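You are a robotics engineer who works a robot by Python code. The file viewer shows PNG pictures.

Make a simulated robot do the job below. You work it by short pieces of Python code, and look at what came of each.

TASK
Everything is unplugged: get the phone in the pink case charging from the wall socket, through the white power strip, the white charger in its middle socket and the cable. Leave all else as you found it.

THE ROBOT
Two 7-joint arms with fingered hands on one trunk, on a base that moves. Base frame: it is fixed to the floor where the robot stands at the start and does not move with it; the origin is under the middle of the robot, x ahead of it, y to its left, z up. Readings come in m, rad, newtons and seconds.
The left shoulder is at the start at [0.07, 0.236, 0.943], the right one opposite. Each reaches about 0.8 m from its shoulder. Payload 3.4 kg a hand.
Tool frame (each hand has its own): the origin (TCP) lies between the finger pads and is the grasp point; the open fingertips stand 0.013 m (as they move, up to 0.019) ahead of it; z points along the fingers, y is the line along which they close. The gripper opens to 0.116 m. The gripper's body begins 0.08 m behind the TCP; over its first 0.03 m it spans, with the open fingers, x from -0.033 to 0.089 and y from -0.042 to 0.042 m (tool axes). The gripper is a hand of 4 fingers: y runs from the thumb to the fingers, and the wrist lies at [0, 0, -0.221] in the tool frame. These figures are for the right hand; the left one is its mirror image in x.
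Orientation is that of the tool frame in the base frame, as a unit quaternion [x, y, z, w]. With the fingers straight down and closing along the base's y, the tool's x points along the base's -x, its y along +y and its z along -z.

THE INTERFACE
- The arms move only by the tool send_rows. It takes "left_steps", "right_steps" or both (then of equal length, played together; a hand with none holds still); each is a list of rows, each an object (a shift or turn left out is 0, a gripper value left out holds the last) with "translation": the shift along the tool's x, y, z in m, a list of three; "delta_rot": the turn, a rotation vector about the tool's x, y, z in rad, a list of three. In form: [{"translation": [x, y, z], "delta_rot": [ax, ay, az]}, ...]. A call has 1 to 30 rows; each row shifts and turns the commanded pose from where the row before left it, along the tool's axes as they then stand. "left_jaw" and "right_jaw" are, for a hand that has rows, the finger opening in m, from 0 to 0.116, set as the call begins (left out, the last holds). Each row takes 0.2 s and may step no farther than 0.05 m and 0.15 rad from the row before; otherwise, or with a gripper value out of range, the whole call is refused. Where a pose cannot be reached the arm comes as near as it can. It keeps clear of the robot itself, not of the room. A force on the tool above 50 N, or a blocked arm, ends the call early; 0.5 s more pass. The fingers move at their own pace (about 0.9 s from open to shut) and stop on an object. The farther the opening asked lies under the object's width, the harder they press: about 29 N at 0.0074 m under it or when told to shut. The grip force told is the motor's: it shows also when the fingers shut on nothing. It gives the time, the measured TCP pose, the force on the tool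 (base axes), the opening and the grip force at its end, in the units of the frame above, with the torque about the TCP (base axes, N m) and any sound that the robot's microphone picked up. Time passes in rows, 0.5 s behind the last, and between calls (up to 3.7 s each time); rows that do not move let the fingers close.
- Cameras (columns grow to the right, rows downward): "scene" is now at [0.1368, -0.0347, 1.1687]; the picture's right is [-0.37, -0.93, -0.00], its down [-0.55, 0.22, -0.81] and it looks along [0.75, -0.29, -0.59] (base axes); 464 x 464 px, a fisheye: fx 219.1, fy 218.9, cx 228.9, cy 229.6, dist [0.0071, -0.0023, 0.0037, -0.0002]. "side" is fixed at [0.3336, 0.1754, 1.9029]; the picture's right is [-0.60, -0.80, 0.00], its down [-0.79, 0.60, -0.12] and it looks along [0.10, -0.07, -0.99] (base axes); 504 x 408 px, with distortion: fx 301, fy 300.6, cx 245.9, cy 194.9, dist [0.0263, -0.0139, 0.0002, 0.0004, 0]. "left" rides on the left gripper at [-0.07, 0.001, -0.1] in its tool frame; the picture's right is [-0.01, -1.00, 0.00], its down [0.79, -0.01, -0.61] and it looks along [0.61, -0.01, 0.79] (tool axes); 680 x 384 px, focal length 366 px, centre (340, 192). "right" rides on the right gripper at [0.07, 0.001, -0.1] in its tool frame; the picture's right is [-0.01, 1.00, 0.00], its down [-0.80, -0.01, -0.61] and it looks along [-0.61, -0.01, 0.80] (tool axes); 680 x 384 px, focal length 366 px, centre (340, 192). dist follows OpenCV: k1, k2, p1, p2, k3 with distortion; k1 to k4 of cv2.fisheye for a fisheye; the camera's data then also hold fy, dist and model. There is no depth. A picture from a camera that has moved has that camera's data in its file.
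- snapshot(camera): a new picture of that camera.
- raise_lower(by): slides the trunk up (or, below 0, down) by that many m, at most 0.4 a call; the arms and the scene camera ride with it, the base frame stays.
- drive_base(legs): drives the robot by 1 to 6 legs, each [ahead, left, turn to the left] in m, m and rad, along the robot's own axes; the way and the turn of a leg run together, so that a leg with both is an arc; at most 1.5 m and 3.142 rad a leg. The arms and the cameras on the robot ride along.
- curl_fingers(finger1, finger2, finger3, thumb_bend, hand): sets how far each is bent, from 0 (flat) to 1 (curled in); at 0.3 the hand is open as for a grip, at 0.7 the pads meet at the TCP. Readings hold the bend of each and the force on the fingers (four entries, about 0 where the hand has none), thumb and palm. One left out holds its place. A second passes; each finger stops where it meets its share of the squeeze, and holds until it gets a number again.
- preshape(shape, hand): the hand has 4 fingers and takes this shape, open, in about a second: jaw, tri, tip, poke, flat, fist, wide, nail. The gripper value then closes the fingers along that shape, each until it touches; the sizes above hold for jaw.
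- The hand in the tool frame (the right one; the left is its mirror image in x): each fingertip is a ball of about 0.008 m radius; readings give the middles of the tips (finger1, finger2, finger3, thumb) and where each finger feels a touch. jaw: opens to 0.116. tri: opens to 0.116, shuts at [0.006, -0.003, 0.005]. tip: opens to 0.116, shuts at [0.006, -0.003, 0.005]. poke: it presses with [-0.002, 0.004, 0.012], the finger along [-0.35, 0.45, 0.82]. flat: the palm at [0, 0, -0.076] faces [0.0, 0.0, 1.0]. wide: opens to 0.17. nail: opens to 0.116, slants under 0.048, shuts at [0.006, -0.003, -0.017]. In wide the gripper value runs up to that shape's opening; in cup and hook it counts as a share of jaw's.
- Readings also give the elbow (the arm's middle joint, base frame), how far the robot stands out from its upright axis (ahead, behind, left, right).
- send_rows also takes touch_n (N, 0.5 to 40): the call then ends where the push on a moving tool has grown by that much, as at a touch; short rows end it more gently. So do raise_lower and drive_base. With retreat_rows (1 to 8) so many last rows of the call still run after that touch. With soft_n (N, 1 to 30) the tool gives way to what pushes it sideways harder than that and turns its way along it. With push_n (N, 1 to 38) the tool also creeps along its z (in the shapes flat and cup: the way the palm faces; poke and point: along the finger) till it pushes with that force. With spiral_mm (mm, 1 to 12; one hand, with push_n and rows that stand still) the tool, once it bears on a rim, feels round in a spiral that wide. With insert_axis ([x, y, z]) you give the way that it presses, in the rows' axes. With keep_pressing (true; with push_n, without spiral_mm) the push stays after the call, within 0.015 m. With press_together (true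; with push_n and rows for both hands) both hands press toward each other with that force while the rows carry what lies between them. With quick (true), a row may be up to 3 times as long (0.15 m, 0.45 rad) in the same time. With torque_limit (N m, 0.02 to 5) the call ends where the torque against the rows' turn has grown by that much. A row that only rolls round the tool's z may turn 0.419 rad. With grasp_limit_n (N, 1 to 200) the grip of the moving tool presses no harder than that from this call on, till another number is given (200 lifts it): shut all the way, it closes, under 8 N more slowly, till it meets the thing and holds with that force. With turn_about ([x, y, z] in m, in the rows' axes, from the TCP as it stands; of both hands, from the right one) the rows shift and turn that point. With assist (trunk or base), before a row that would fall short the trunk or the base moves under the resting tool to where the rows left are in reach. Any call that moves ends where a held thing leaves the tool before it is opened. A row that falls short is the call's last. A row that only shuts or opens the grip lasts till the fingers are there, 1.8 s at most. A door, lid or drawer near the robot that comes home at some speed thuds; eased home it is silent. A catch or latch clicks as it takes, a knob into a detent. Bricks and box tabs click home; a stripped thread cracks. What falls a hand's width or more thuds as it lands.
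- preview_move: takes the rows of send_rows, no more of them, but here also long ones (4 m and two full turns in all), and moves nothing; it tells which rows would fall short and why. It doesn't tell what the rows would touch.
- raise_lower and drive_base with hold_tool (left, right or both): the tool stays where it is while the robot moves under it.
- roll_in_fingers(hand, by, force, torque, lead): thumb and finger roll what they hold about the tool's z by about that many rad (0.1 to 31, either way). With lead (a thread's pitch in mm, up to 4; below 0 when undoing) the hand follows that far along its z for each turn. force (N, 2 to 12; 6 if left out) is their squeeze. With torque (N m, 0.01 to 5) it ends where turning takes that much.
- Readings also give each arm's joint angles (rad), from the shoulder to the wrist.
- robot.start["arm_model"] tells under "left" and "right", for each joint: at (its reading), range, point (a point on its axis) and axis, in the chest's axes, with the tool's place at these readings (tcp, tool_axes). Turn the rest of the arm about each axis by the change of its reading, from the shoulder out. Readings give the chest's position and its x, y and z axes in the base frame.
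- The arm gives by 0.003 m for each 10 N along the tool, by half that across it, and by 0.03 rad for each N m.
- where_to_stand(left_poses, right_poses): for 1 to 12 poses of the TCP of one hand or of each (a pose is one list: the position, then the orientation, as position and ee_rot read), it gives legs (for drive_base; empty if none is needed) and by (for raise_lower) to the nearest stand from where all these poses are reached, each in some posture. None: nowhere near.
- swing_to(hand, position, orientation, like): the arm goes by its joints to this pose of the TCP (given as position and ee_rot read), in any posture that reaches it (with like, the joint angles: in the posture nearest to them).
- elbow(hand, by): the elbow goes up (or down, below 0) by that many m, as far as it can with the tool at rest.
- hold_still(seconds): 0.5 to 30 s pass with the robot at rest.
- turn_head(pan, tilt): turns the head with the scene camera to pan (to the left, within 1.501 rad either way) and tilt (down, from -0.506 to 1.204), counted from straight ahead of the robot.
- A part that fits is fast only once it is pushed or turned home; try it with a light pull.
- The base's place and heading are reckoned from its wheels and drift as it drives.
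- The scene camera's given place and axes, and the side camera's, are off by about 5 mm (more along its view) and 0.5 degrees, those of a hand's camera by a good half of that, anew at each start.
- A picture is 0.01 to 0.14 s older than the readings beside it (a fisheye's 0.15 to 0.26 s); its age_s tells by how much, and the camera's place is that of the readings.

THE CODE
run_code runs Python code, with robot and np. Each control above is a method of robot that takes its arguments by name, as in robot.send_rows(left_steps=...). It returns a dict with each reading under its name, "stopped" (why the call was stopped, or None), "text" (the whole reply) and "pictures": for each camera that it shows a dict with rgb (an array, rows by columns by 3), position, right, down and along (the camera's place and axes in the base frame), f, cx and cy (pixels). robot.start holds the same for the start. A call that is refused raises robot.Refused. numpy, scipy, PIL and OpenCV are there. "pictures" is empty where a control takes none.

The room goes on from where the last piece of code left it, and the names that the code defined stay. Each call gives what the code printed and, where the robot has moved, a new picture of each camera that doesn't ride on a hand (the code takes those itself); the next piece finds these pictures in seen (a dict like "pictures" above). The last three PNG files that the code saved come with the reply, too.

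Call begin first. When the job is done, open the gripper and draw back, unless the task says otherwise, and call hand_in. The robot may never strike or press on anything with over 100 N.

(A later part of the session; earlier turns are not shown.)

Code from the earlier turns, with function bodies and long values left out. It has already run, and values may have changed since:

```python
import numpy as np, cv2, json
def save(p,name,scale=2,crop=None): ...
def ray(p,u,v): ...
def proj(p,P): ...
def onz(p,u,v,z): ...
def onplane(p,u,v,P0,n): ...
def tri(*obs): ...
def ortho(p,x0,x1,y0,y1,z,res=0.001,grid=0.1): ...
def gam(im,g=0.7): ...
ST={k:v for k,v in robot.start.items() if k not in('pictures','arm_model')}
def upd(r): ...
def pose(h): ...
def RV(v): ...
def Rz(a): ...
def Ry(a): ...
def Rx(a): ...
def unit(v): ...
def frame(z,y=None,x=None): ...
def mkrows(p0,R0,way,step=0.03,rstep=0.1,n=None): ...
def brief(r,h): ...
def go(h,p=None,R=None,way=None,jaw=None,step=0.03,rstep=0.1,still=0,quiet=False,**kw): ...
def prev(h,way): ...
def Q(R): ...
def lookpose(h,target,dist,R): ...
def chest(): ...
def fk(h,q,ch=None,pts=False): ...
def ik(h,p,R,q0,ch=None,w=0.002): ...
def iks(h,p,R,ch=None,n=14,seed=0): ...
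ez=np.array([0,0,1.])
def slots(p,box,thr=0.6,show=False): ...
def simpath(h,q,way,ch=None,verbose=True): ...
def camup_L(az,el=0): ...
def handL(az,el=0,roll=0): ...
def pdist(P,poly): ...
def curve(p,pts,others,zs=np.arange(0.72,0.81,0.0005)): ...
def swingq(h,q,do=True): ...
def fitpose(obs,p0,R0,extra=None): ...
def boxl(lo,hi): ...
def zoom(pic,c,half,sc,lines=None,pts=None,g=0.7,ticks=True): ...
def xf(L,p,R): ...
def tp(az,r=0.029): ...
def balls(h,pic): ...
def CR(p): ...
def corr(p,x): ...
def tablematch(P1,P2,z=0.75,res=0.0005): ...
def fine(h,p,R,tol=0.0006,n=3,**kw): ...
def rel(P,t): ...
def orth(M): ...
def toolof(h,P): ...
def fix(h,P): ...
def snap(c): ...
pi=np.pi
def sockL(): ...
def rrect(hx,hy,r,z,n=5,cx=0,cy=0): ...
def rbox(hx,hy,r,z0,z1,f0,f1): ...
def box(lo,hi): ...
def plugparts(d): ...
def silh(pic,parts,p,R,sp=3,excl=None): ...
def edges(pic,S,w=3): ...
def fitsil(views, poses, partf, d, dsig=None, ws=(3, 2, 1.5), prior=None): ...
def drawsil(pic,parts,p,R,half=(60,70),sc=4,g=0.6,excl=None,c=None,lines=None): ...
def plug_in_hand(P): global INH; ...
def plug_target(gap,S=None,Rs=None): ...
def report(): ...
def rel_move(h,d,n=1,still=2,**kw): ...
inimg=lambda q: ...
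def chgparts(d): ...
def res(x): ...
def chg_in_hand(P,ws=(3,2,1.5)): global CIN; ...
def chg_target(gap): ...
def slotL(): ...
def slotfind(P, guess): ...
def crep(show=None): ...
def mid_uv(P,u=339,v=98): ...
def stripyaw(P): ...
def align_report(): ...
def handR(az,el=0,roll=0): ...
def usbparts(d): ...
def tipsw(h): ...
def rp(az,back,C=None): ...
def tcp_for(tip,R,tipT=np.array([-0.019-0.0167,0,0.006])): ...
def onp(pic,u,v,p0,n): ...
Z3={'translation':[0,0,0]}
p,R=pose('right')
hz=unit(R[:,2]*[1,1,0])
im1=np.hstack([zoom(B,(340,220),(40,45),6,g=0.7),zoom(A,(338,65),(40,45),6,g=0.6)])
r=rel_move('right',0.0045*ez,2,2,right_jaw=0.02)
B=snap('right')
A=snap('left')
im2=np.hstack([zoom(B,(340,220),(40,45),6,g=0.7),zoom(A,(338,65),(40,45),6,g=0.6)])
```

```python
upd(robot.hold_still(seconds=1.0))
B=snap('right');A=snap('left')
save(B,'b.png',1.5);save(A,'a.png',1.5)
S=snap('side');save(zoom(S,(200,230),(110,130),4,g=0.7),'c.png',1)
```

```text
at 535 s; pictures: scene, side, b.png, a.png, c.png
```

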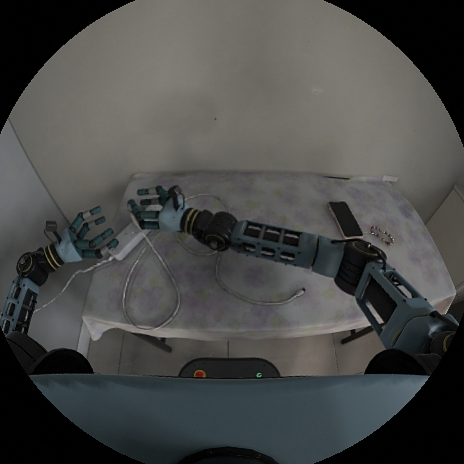

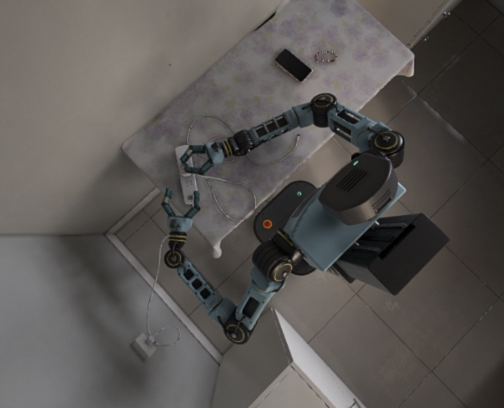

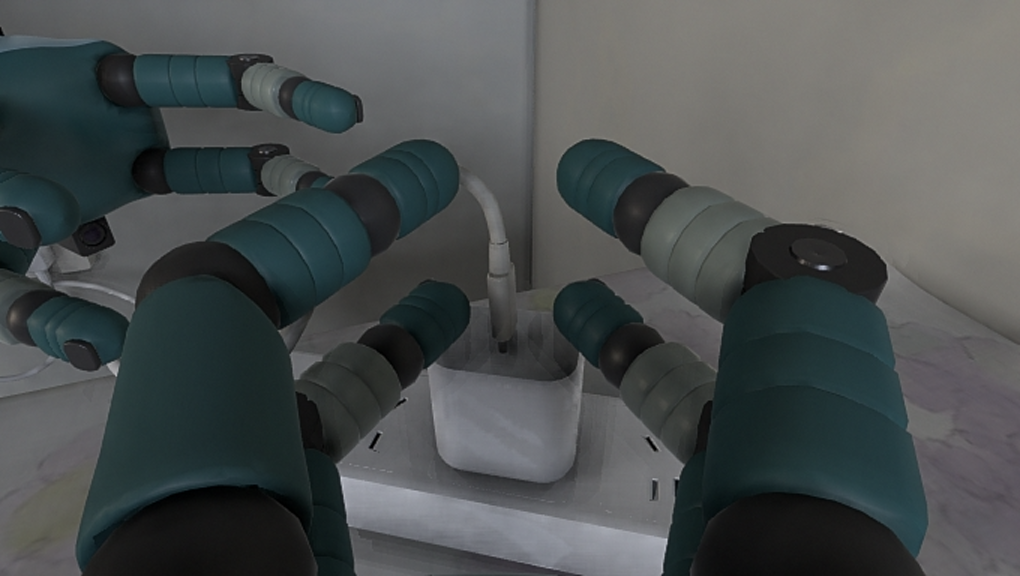

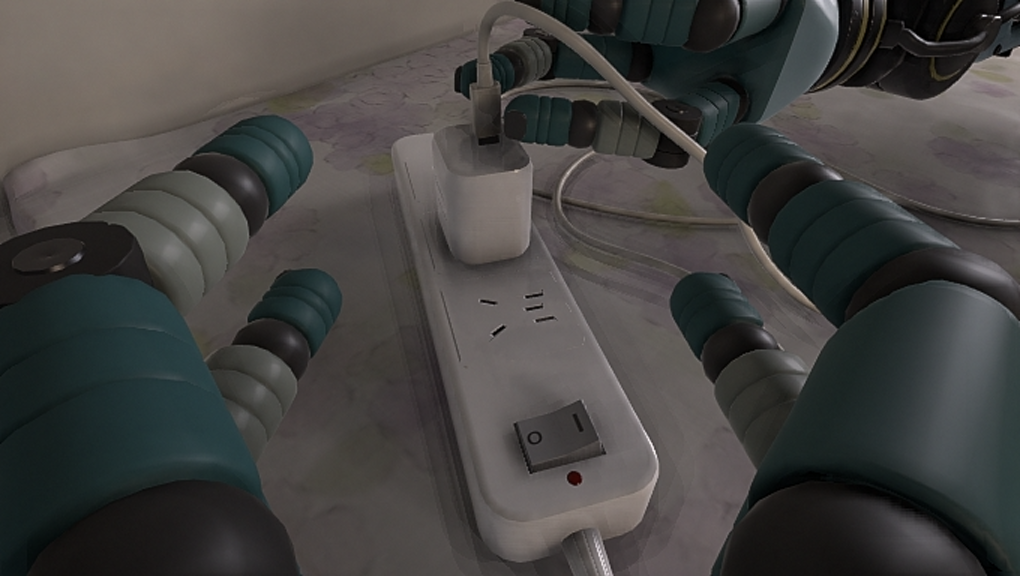

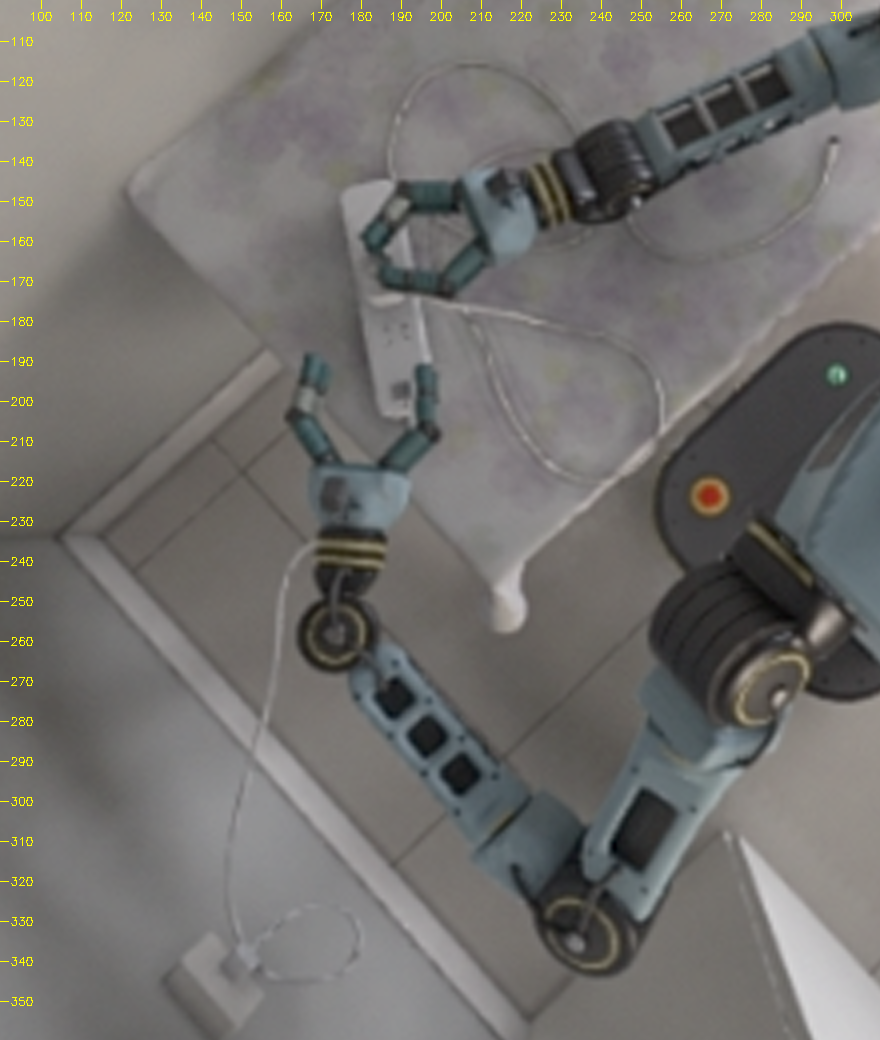

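```python
save(np.hstack([zoom(B,(338,215),(60,60),7,g=0.7),zoom(A,(325,75),(60,60),7,g=0.6)]),'a.png',1)
a=onz(B,345/1.5,462/1.5,0.781);b=onz(B,665/1.5,537/1.5,0.781)
a=onz(B,345/1.5,474/1.5,0.779);print(a,b,np.arctan2(*(b-a)[1::-1]))
a=onz(A,460/1.5,360/1.5,0.781);b=onz(A,442/1.5,293/1.5,0.781);print(np.arctan2(*(b-a)[1::-1]))
```

```text
[0.6036 0.218  0.779 ] [0.6884 0.1737 0.781 ] -0.481400004903448
-0.4504837223761022
at 535 s; pictures: a.png
```

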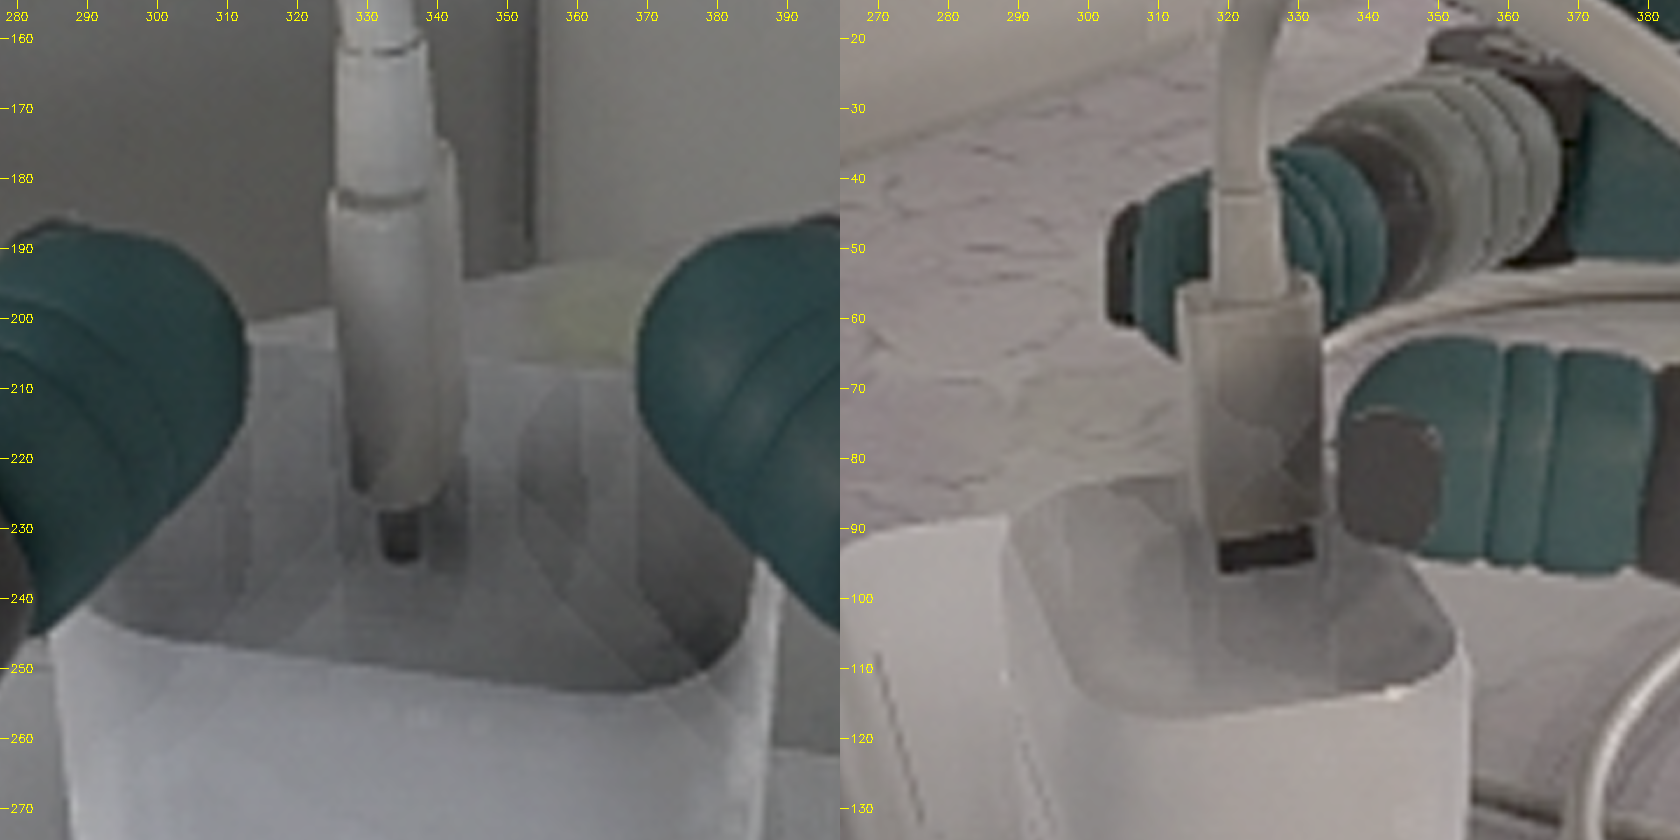

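```python
p,R=B['tool']
ht,e=tri((B,333.8,180.5),(A,323,56));hb,e2=tri((B,335.7,221.5),(A,325.5,89.5));print(ht,e,hb,e2,np.linalg.norm(ht-hb),unit(hb-ht))
b1,e=tri((B,292,208),(A,351,78));b2,e2=tri((B,389.5,208),(A,322.5,51));print(b1,e,b2,e2,R.T@((b1+b2)/2-p))
G=ht+0.0055*unit(hb-ht);mid=(b1+b2)/2;print(R.T@(G-mid))
offT=R.T@(mid-p)
RI=handR(pi/2-0.46,0.0)
Pn=G-RI@offT
print(Pn-p)
r=go('right',Pn,RI,step=0.003,rstep=0.04,still=3,touch_n=4)
B=snap('right');A=snap('left')
save(np.hstack([zoom(B,(338,215),(60,60),7,g=0.7),zoom(A,(325,75),(60,60),7,g=0.6)]),'a.png',1)
```

```text
[0.6521 0.2123 0.8457] [0.002, 0.002] [0.652  0.2115 0.8268] [0.0023, 0.0023] 0.018964922640383367 [-0.0071 -0.0398 -0.9992]
[0.6348 0.2085 0.8386] [0.0022, 0.0022] [0.6697 0.1983 0.8395] [0.0018, 0.0018] [-0.0176 -0.0008  0.0025]
[ 0.0004 -0.0022  0.0085]
[-0.0005  0.0102  0.0015]
[right] t=537.7 p=[0.6499 0.209  0.8588] z=[ 0.439  0.898 -0.002] y=[ 0.898 -0.439  0.004] F=[-0.2, 0.2, 1.0] T=[0.01, 0.01, 0.0] gap=0.0211 gf=0.1 stop=None
    ["right joints allow a turn about the tool's z of: [4.363, -1.222]"]
at 538 s; pictures: scene, side, a.png
```

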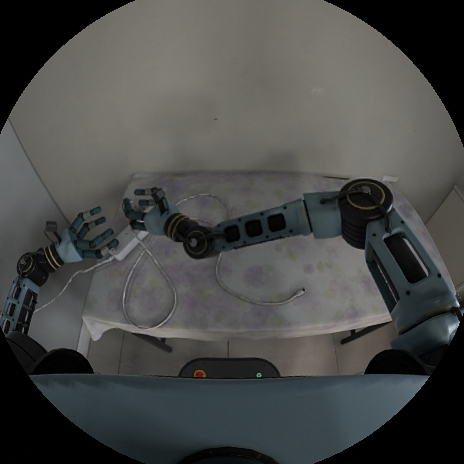

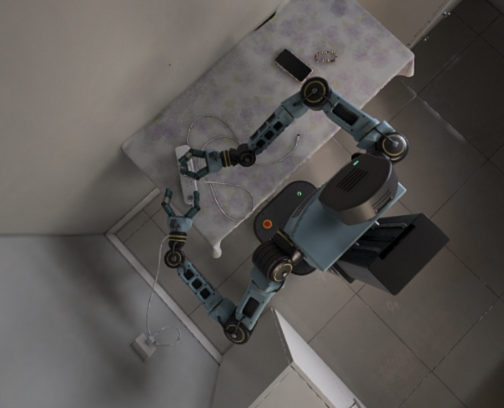

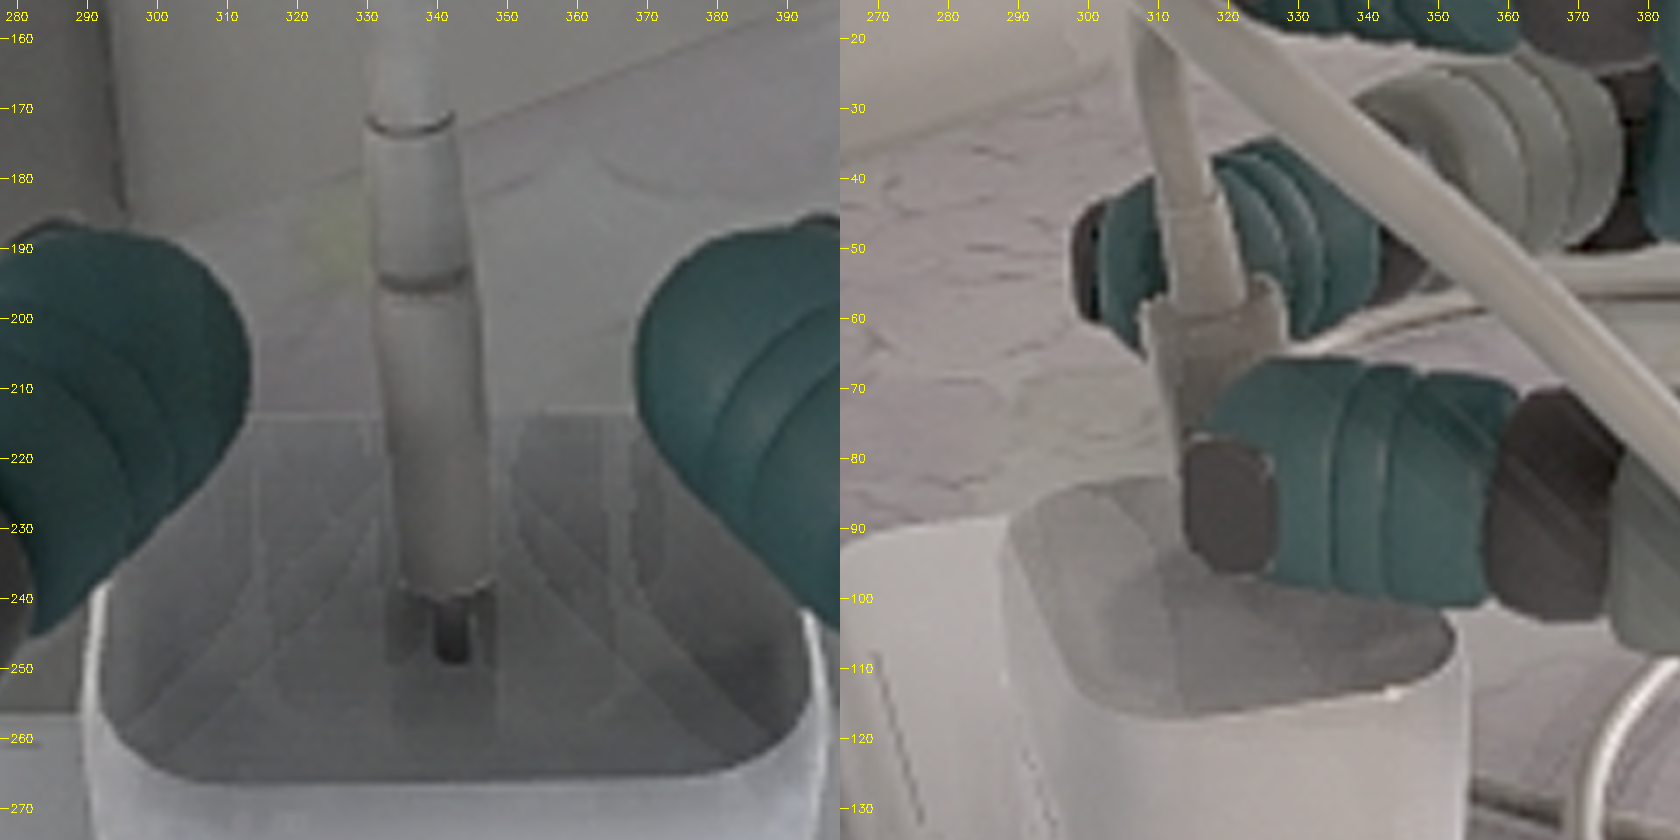

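```python
save(B,'b.png',1.5);save(A,'a.png',1.5);print(tipsw('right'))
```

```text
[[0.6694 0.2073 0.8772]
 [0.6706 0.2063 0.8389]
 [0.6376 0.2222 0.8392]
 [0.637  0.222  0.8768]]
at 538 s; pictures: b.png, a.png
```

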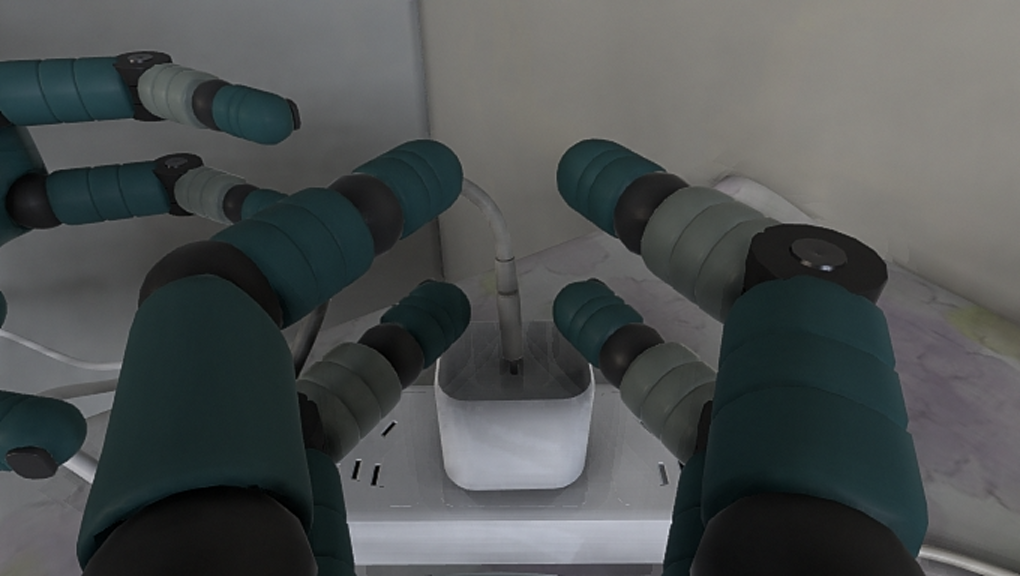

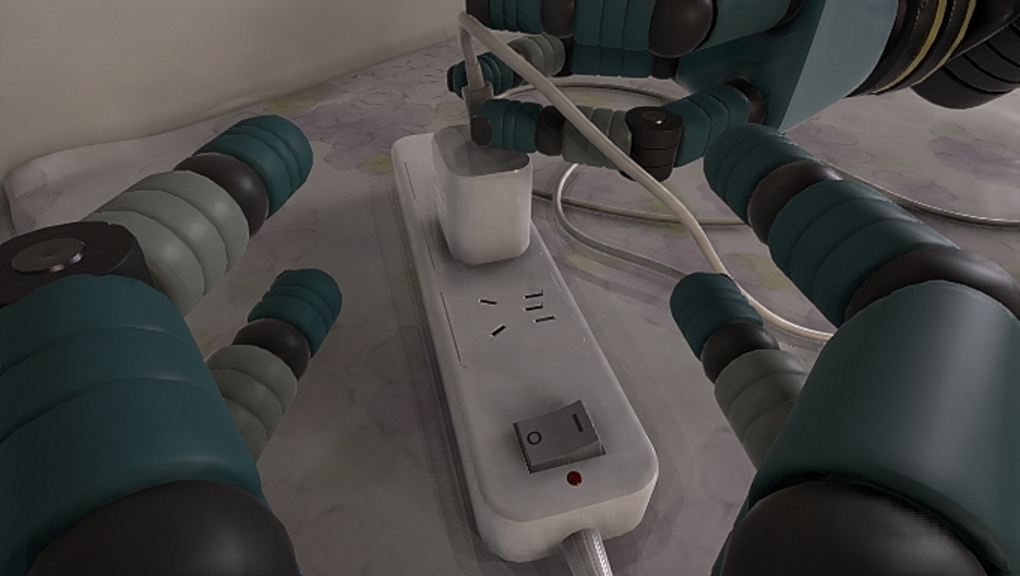

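```python
p,R=pose('right')
r=rel_move('right',-0.007*R[:,2]+0.0015*ez,2,2)
r=upd(robot.send_rows(right_steps=[Z3]*3,right_jaw=0.013));print(ST['right_fingertips'])
r=upd(robot.curl_fingers(thumb_bend=0.38,hand='right'));print(ST['right_fingertips'])
B=snap('right');A=snap('left')
save(np.hstack([zoom(B,(338,215),(60,60),7,g=0.7),zoom(A,(325,75),(60,60),7,g=0.6)]),'c.png',1)
save(B,'b.png',1.5);save(A,'a.png',1.5)
```

```text
[right] t=538.5 p=[0.6476 0.2036 0.8572] z=[ 0.444  0.896 -0.001] y=[ 0.896 -0.444  0.002] F=[0.8, -0.3, 0.3] T=[0.03, 0.01, -0.01] gap=0.0189 gf=0.0 stop=None
    ["right joints allow a turn about the tool's z of: [4.538, -1.222]"]
[[0.0194, 0.0029, -0.0008], [-0.0192, 0.0034, 0.0013], [-0.0193, -0.0036, 0.0], [0.019, -0.0082, 0.001]]
[[0.019, 0.0137, 0.0046], [-0.0183, 0.0138, 0.0052], [-0.0188, -0.0146, 0.0041], [0.019, -0.0541, 0.005]]
at 541 s; pictures: scene, side, c.png, b.png, a.png
```

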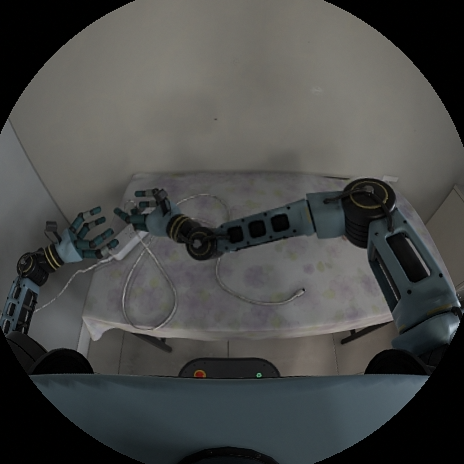

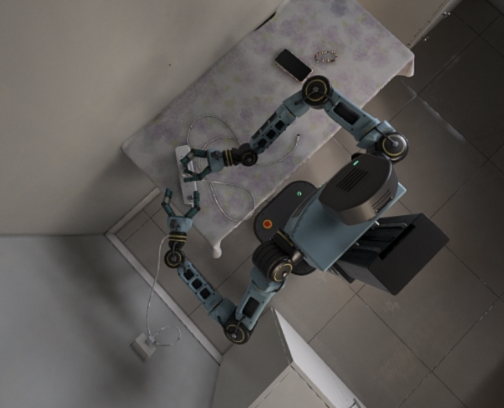

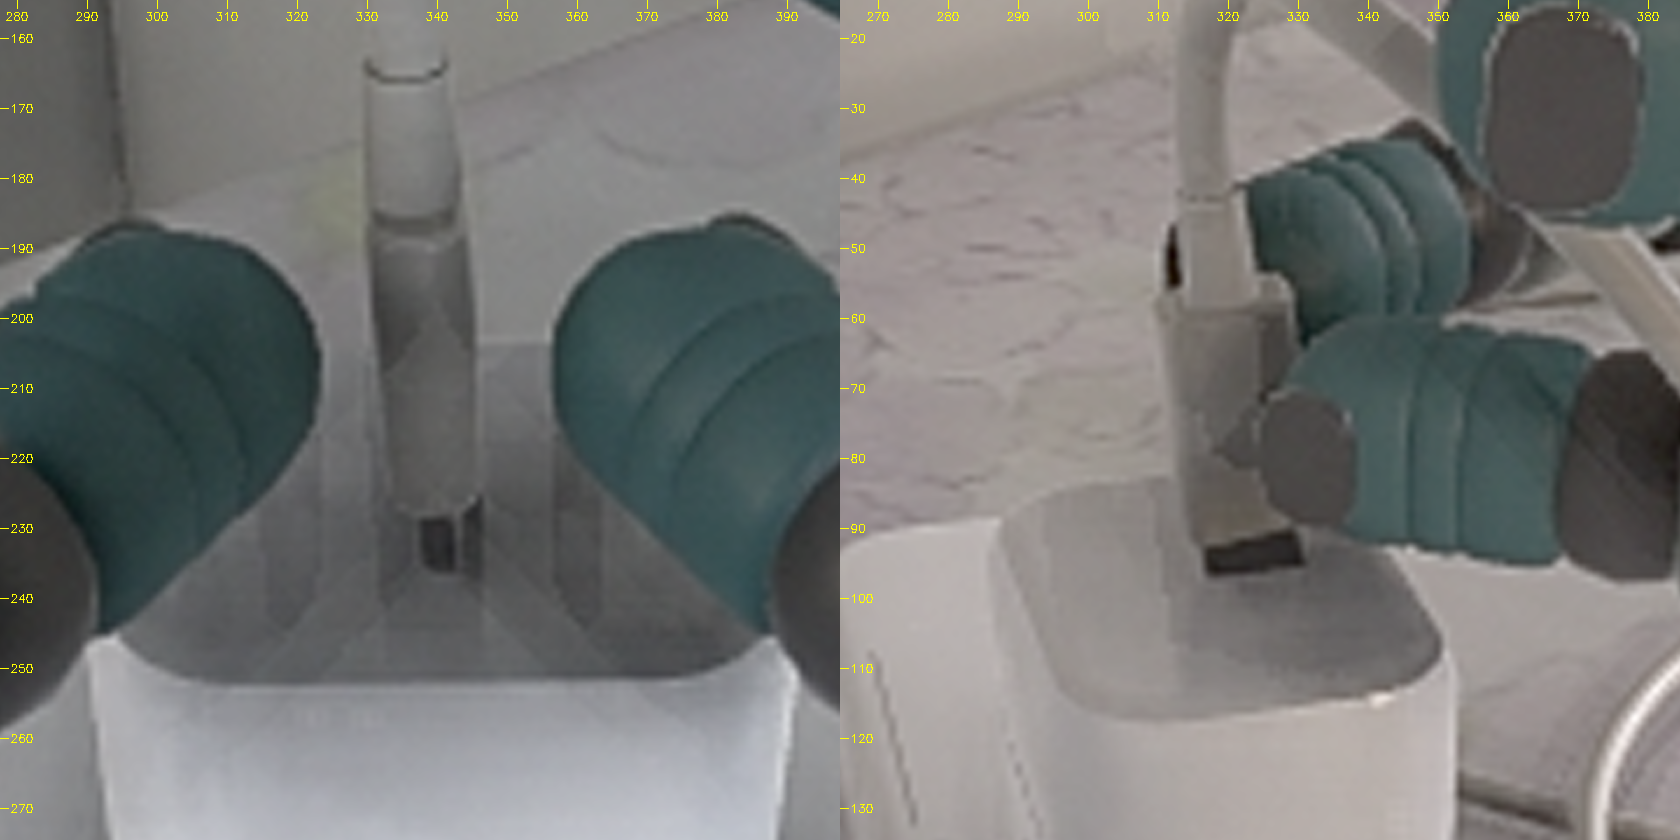

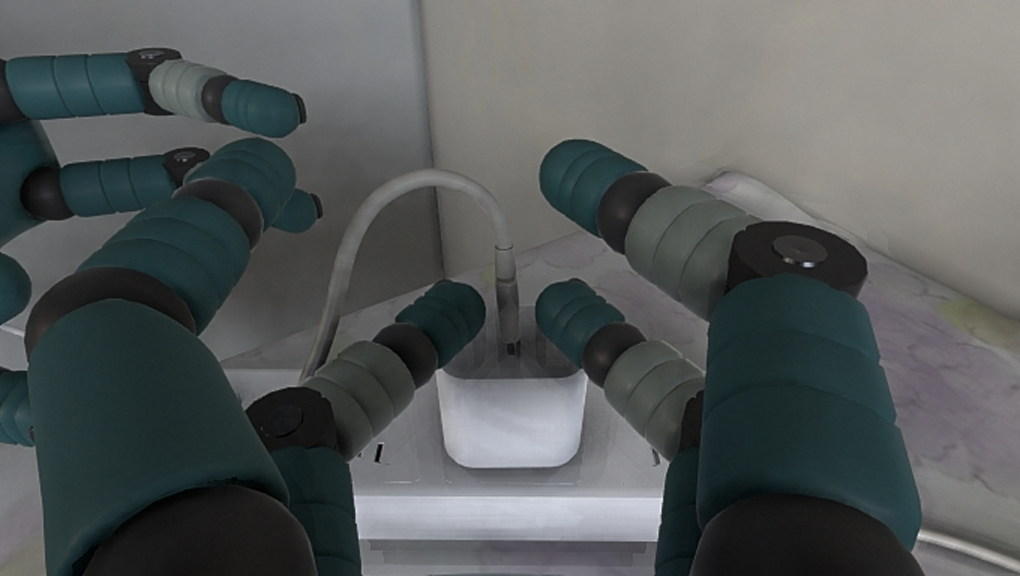

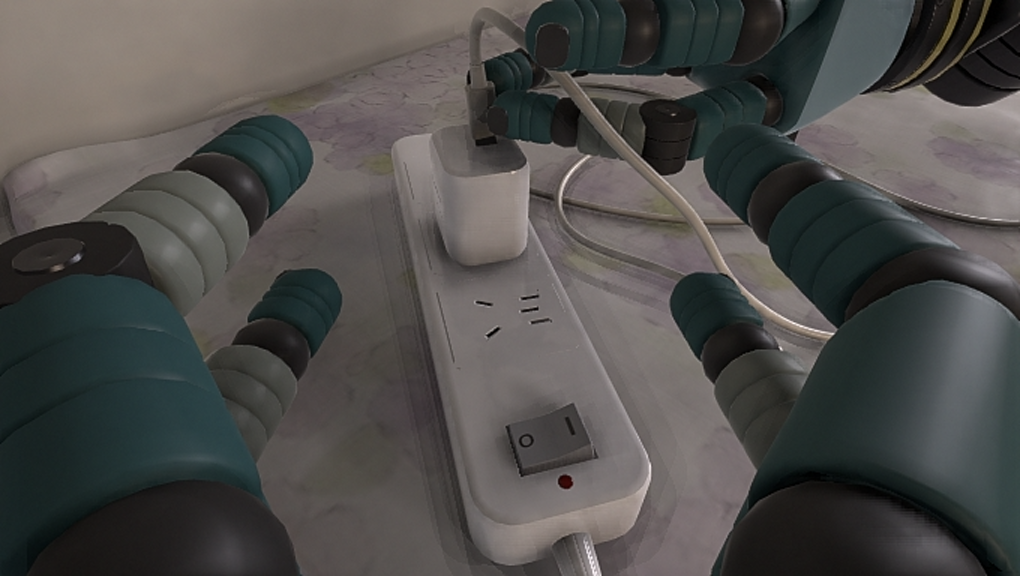

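```python
p,R=pose('right')
r=rel_move('right',0.0088*R[:,2]+0.001*ez-0.0005*R[:,1],4,3)
B=snap('right');A=snap('left')
save(np.hstack([zoom(B,(338,215),(60,60),7,g=0.7),zoom(A,(325,75),(60,60),7,g=0.6)]),'c.png',1)
```

```text
[right] t=546.0 p=[0.6512 0.212  0.8589] z=[ 0.443  0.896 -0.003] y=[ 0.896 -0.443  0.002] F=[0.4, 0.4, 0.3] T=[-0.02, 0.0, 0.01] gap=0.0528 gf=0.0 stop=None
    ["right joints allow a turn about the tool's z of: [4.363, -1.222]"]
at 546 s; pictures: scene, side, c.png
```

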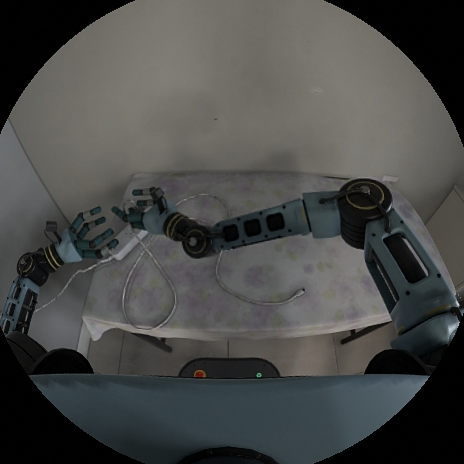

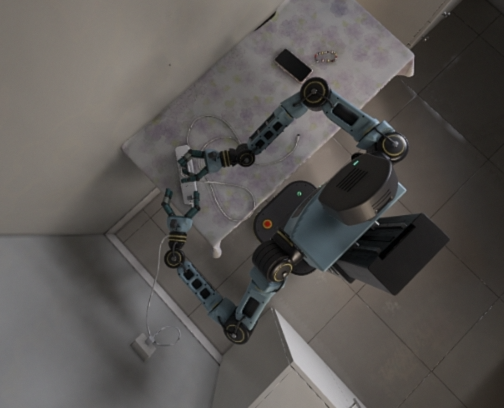

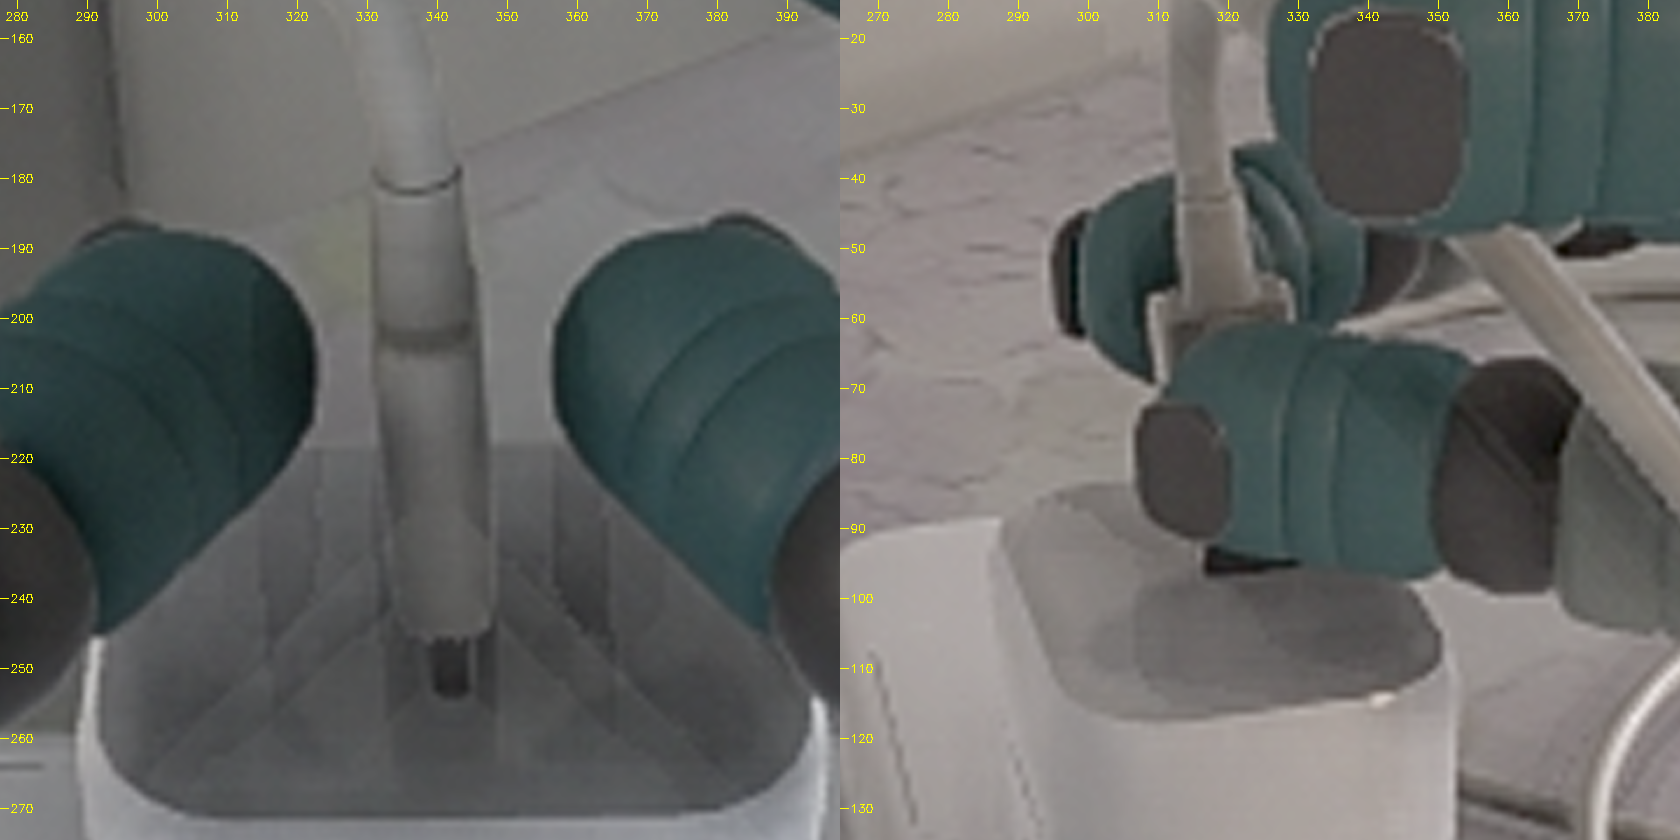

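```python
p,R=pose('right')
r=rel_move('right',0.0003*R[:,2]+0.0006*R[:,1],1,2)
r=upd(robot.curl_fingers(finger2=0.75,finger3=0.75,hand='right'));print(ST['right_finger forces'],ST['right_fingertips'])
r=upd(robot.send_rows(right_steps=[Z3]*5,right_jaw=0.0));brief(r,'right');print(ST['right_finger forces'],ST['right_fingertips'])
B=snap('right');A=snap('left')
save(np.hstack([zoom(B,(338,215),(60,60),7,g=0.7),zoom(A,(325,65),(60,60),7,g=0.6)]),'c.png',1)
```

```text
[right] t=550.7 p=[0.6513 0.2119 0.8589] z=[ 0.443  0.897 -0.001] y=[ 0.897 -0.443  0.001] F=[0.1, 0.2, 0.0] T=[-0.01, -0.01, 0.06] gap=0.0528 gf=0.0 stop=None
    ["right joints allow a turn about the tool's z of: [4.363, -1.222]"]
[0.0, 8.7, 9.5, 0.1, 0.0, 0.0] [[0.019, 0.0137, 0.0046], [-0.0188, 0.0077, 0.0026], [-0.0191, -0.0082, 0.0019], [0.019, -0.0541, 0.005]]
[right] t=555.1 p=[0.6517 0.2126 0.8602] z=[ 0.443  0.896 -0.   ] y=[ 0.896 -0.443  0.003] F=[-0.2, 1.5, 2.8] T=[0.03, -0.05, -0.04] gap=0.0136 gf=28.6 stop=None
    ["right joints allow a turn about the tool's z of: [4.363, -1.222]"]
[0.0, 25.6, 24.3, 0.0, 0.0, 0.0] [[0.0187, -0.0063, 0.0003], [-0.0186, 0.0088, 0.0026], [-0.0188, -0.006, 0.0032], [0.0183, -0.0167, 0.0019]]
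at 555 s; pictures: scene, side, c.png
```

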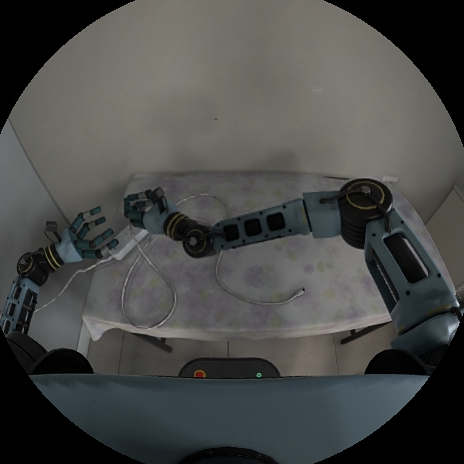

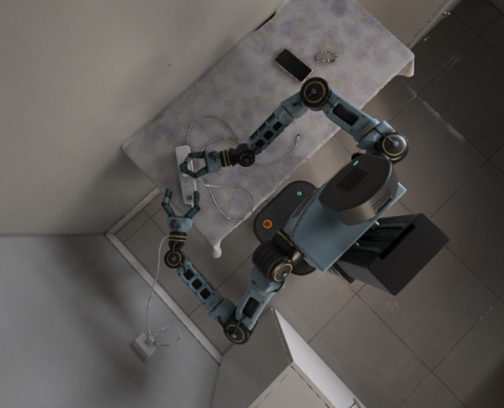

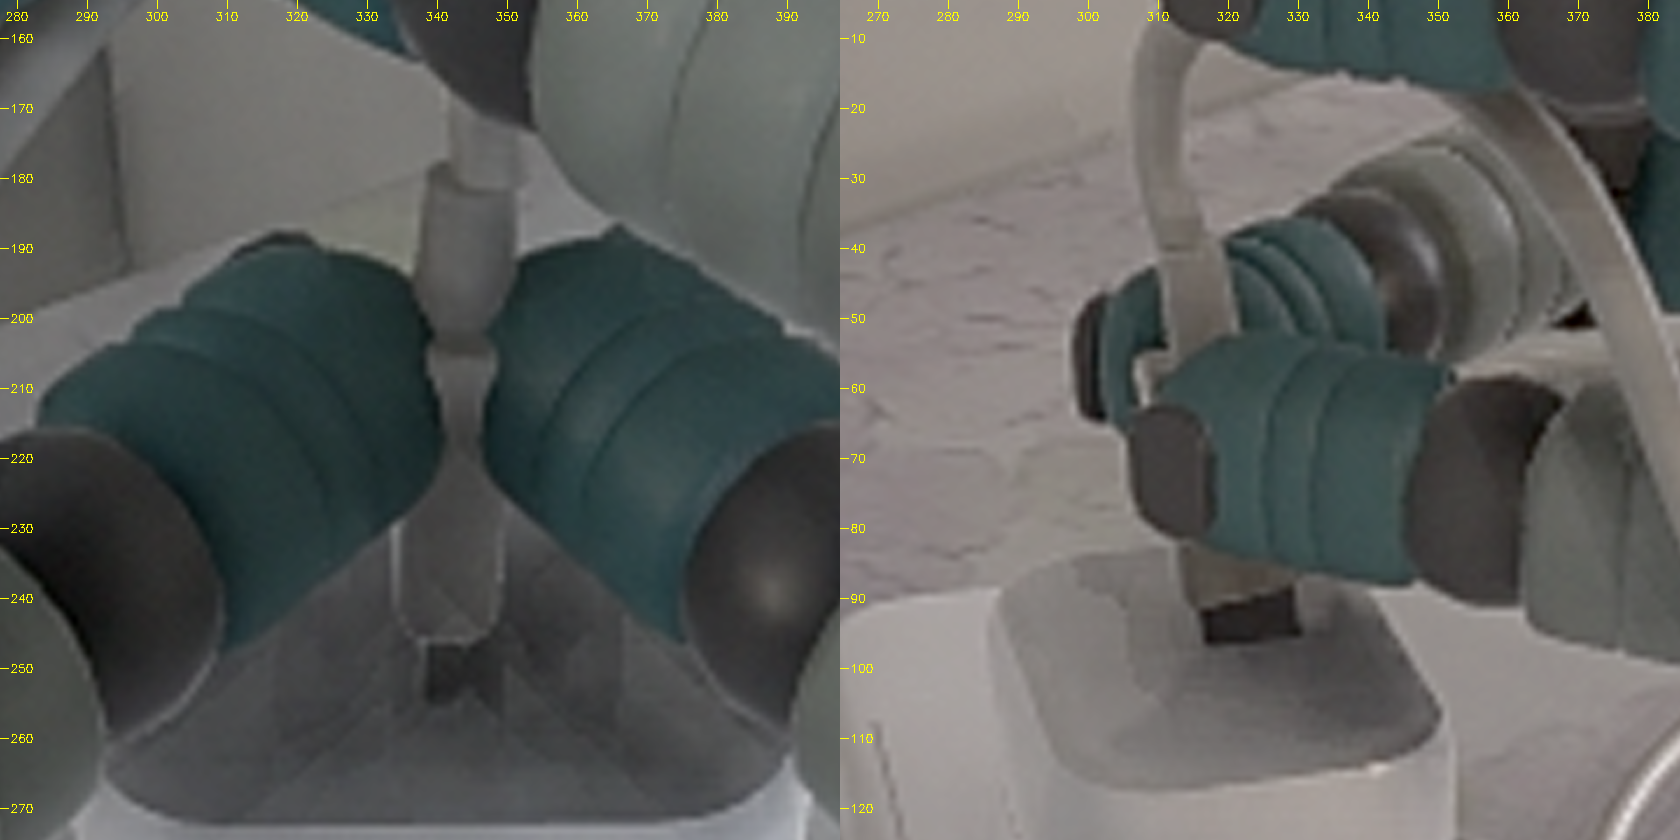

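```python
r=upd(robot.curl_fingers(finger1=0.5,thumb_bend=0.38,hand='right'));brief(r,'right');print(ST['right_finger forces'],ST['right_fingertips'])
upd(robot.hold_still(seconds=0.6));print(ST['right_mean force'])
B=snap('right');A=snap('left')
save(np.hstack([zoom(B,(338,215),(60,60),7,g=0.7),zoom(A,(325,65),(60,60),7,g=0.6)]),'c.png',1)
```

```text
[right] t=556.2 p=[0.6516 0.2125 0.86  ] z=[ 0.445  0.896 -0.001] y=[ 0.896 -0.445  0.001] F=[-0.2, 1.1, 2.0] T=[-0.02, 0.01, -0.02] gap=0.052 gf=26.0 stop=None
[0.0, 25.6, 26.1, 0.0, 0.1, 0.1] [[0.0195, 0.0133, 0.0038], [-0.0186, 0.0088, 0.0026], [-0.0188, -0.006, 0.0032], [0.0191, -0.0535, 0.0056]]
[0.14, -0.03, 1.9]
at 557 s; pictures: scene, side, c.png
```

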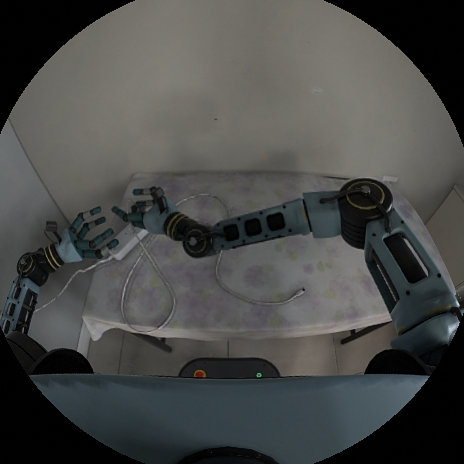

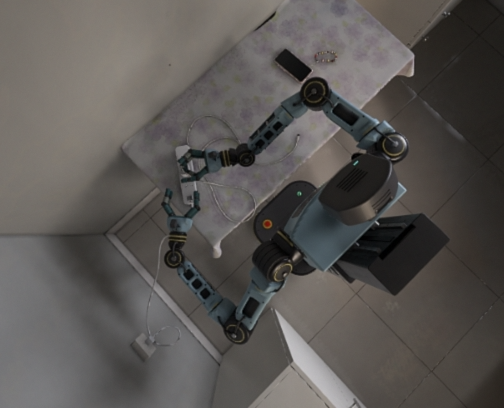

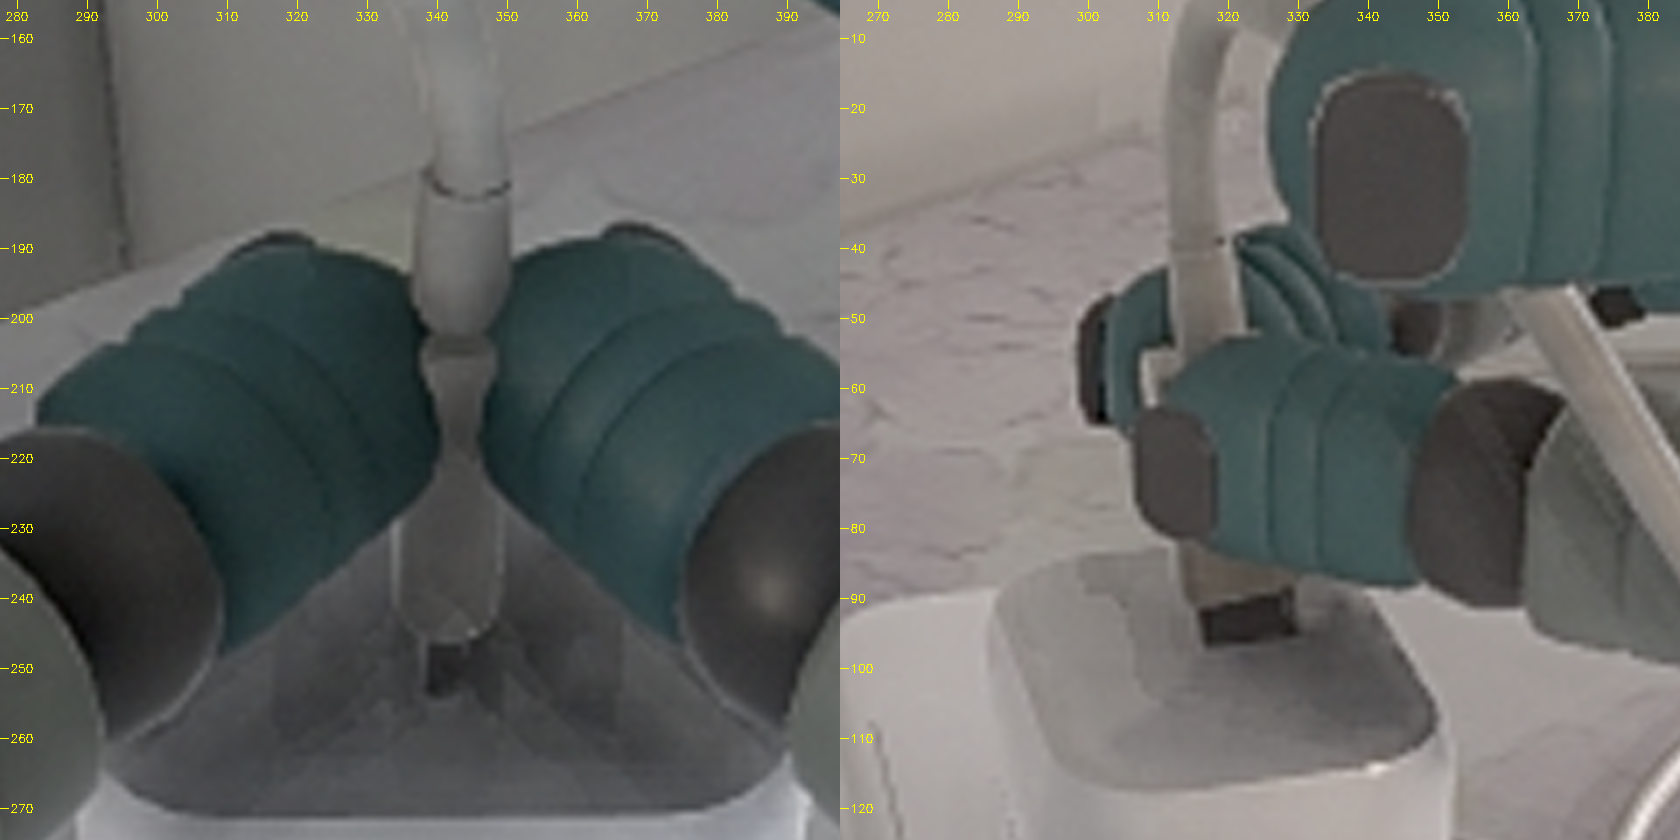

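```python
r=upd(robot.send_rows(right_steps=[{'translation':[0,-0.0002,-0.0001],'delta_rot':[0,0.028,0]}]*3+[Z3]*2,turn_about=[-0.039,0,0.002]));brief(r,'right')
B=snap('right');A=snap('left')
im1=np.hstack([zoom(B,(338,225),(45,40),6,g=0.7),zoom(A,(322,72),(45,40),6,g=0.6)])
r=rel_move('right',-0.016*ez,16,2,touch_n=25);print(ST['right_mean force'],ST['right_finger forces'])
B=snap('right');A=snap('left')
im2=np.hstack([zoom(B,(338,225),(45,40),6,g=0.7),zoom(A,(322,72),(45,40),6,g=0.6)])
save(np.vstack([im1,im2]),'a.png',1)
```

```text
[right] t=557.9 p=[0.6495 0.2081 0.8591] z=[0.443 0.892 0.084] y=[ 0.895 -0.445  0.004] F=[0.3, 0.4, 3.4] T=[0.0, -0.03, 0.01] gap=0.0538 gf=25.9 stop=None
    ["right joints allow a turn about the tool's z of: [5.411, -1.222]"]
[right] t=562.0 p=[0.6496 0.207  0.8462] z=[0.444 0.892 0.087] y=[ 0.895 -0.446  0.004] F=[0.8, -0.9, 9.1] T=[0.0, -0.03, 0.01] gap=0.0538 gf=25.6 stop=None
    ["right joints allow a turn about the tool's z of: [5.934, -1.222]", 'heard: snap']
[1.72, -0.1, 9.36] [0.1, 25.7, 25.4, 0.0, 0.0, 0.0]
at 562 s; pictures: scene, side, a.png
```

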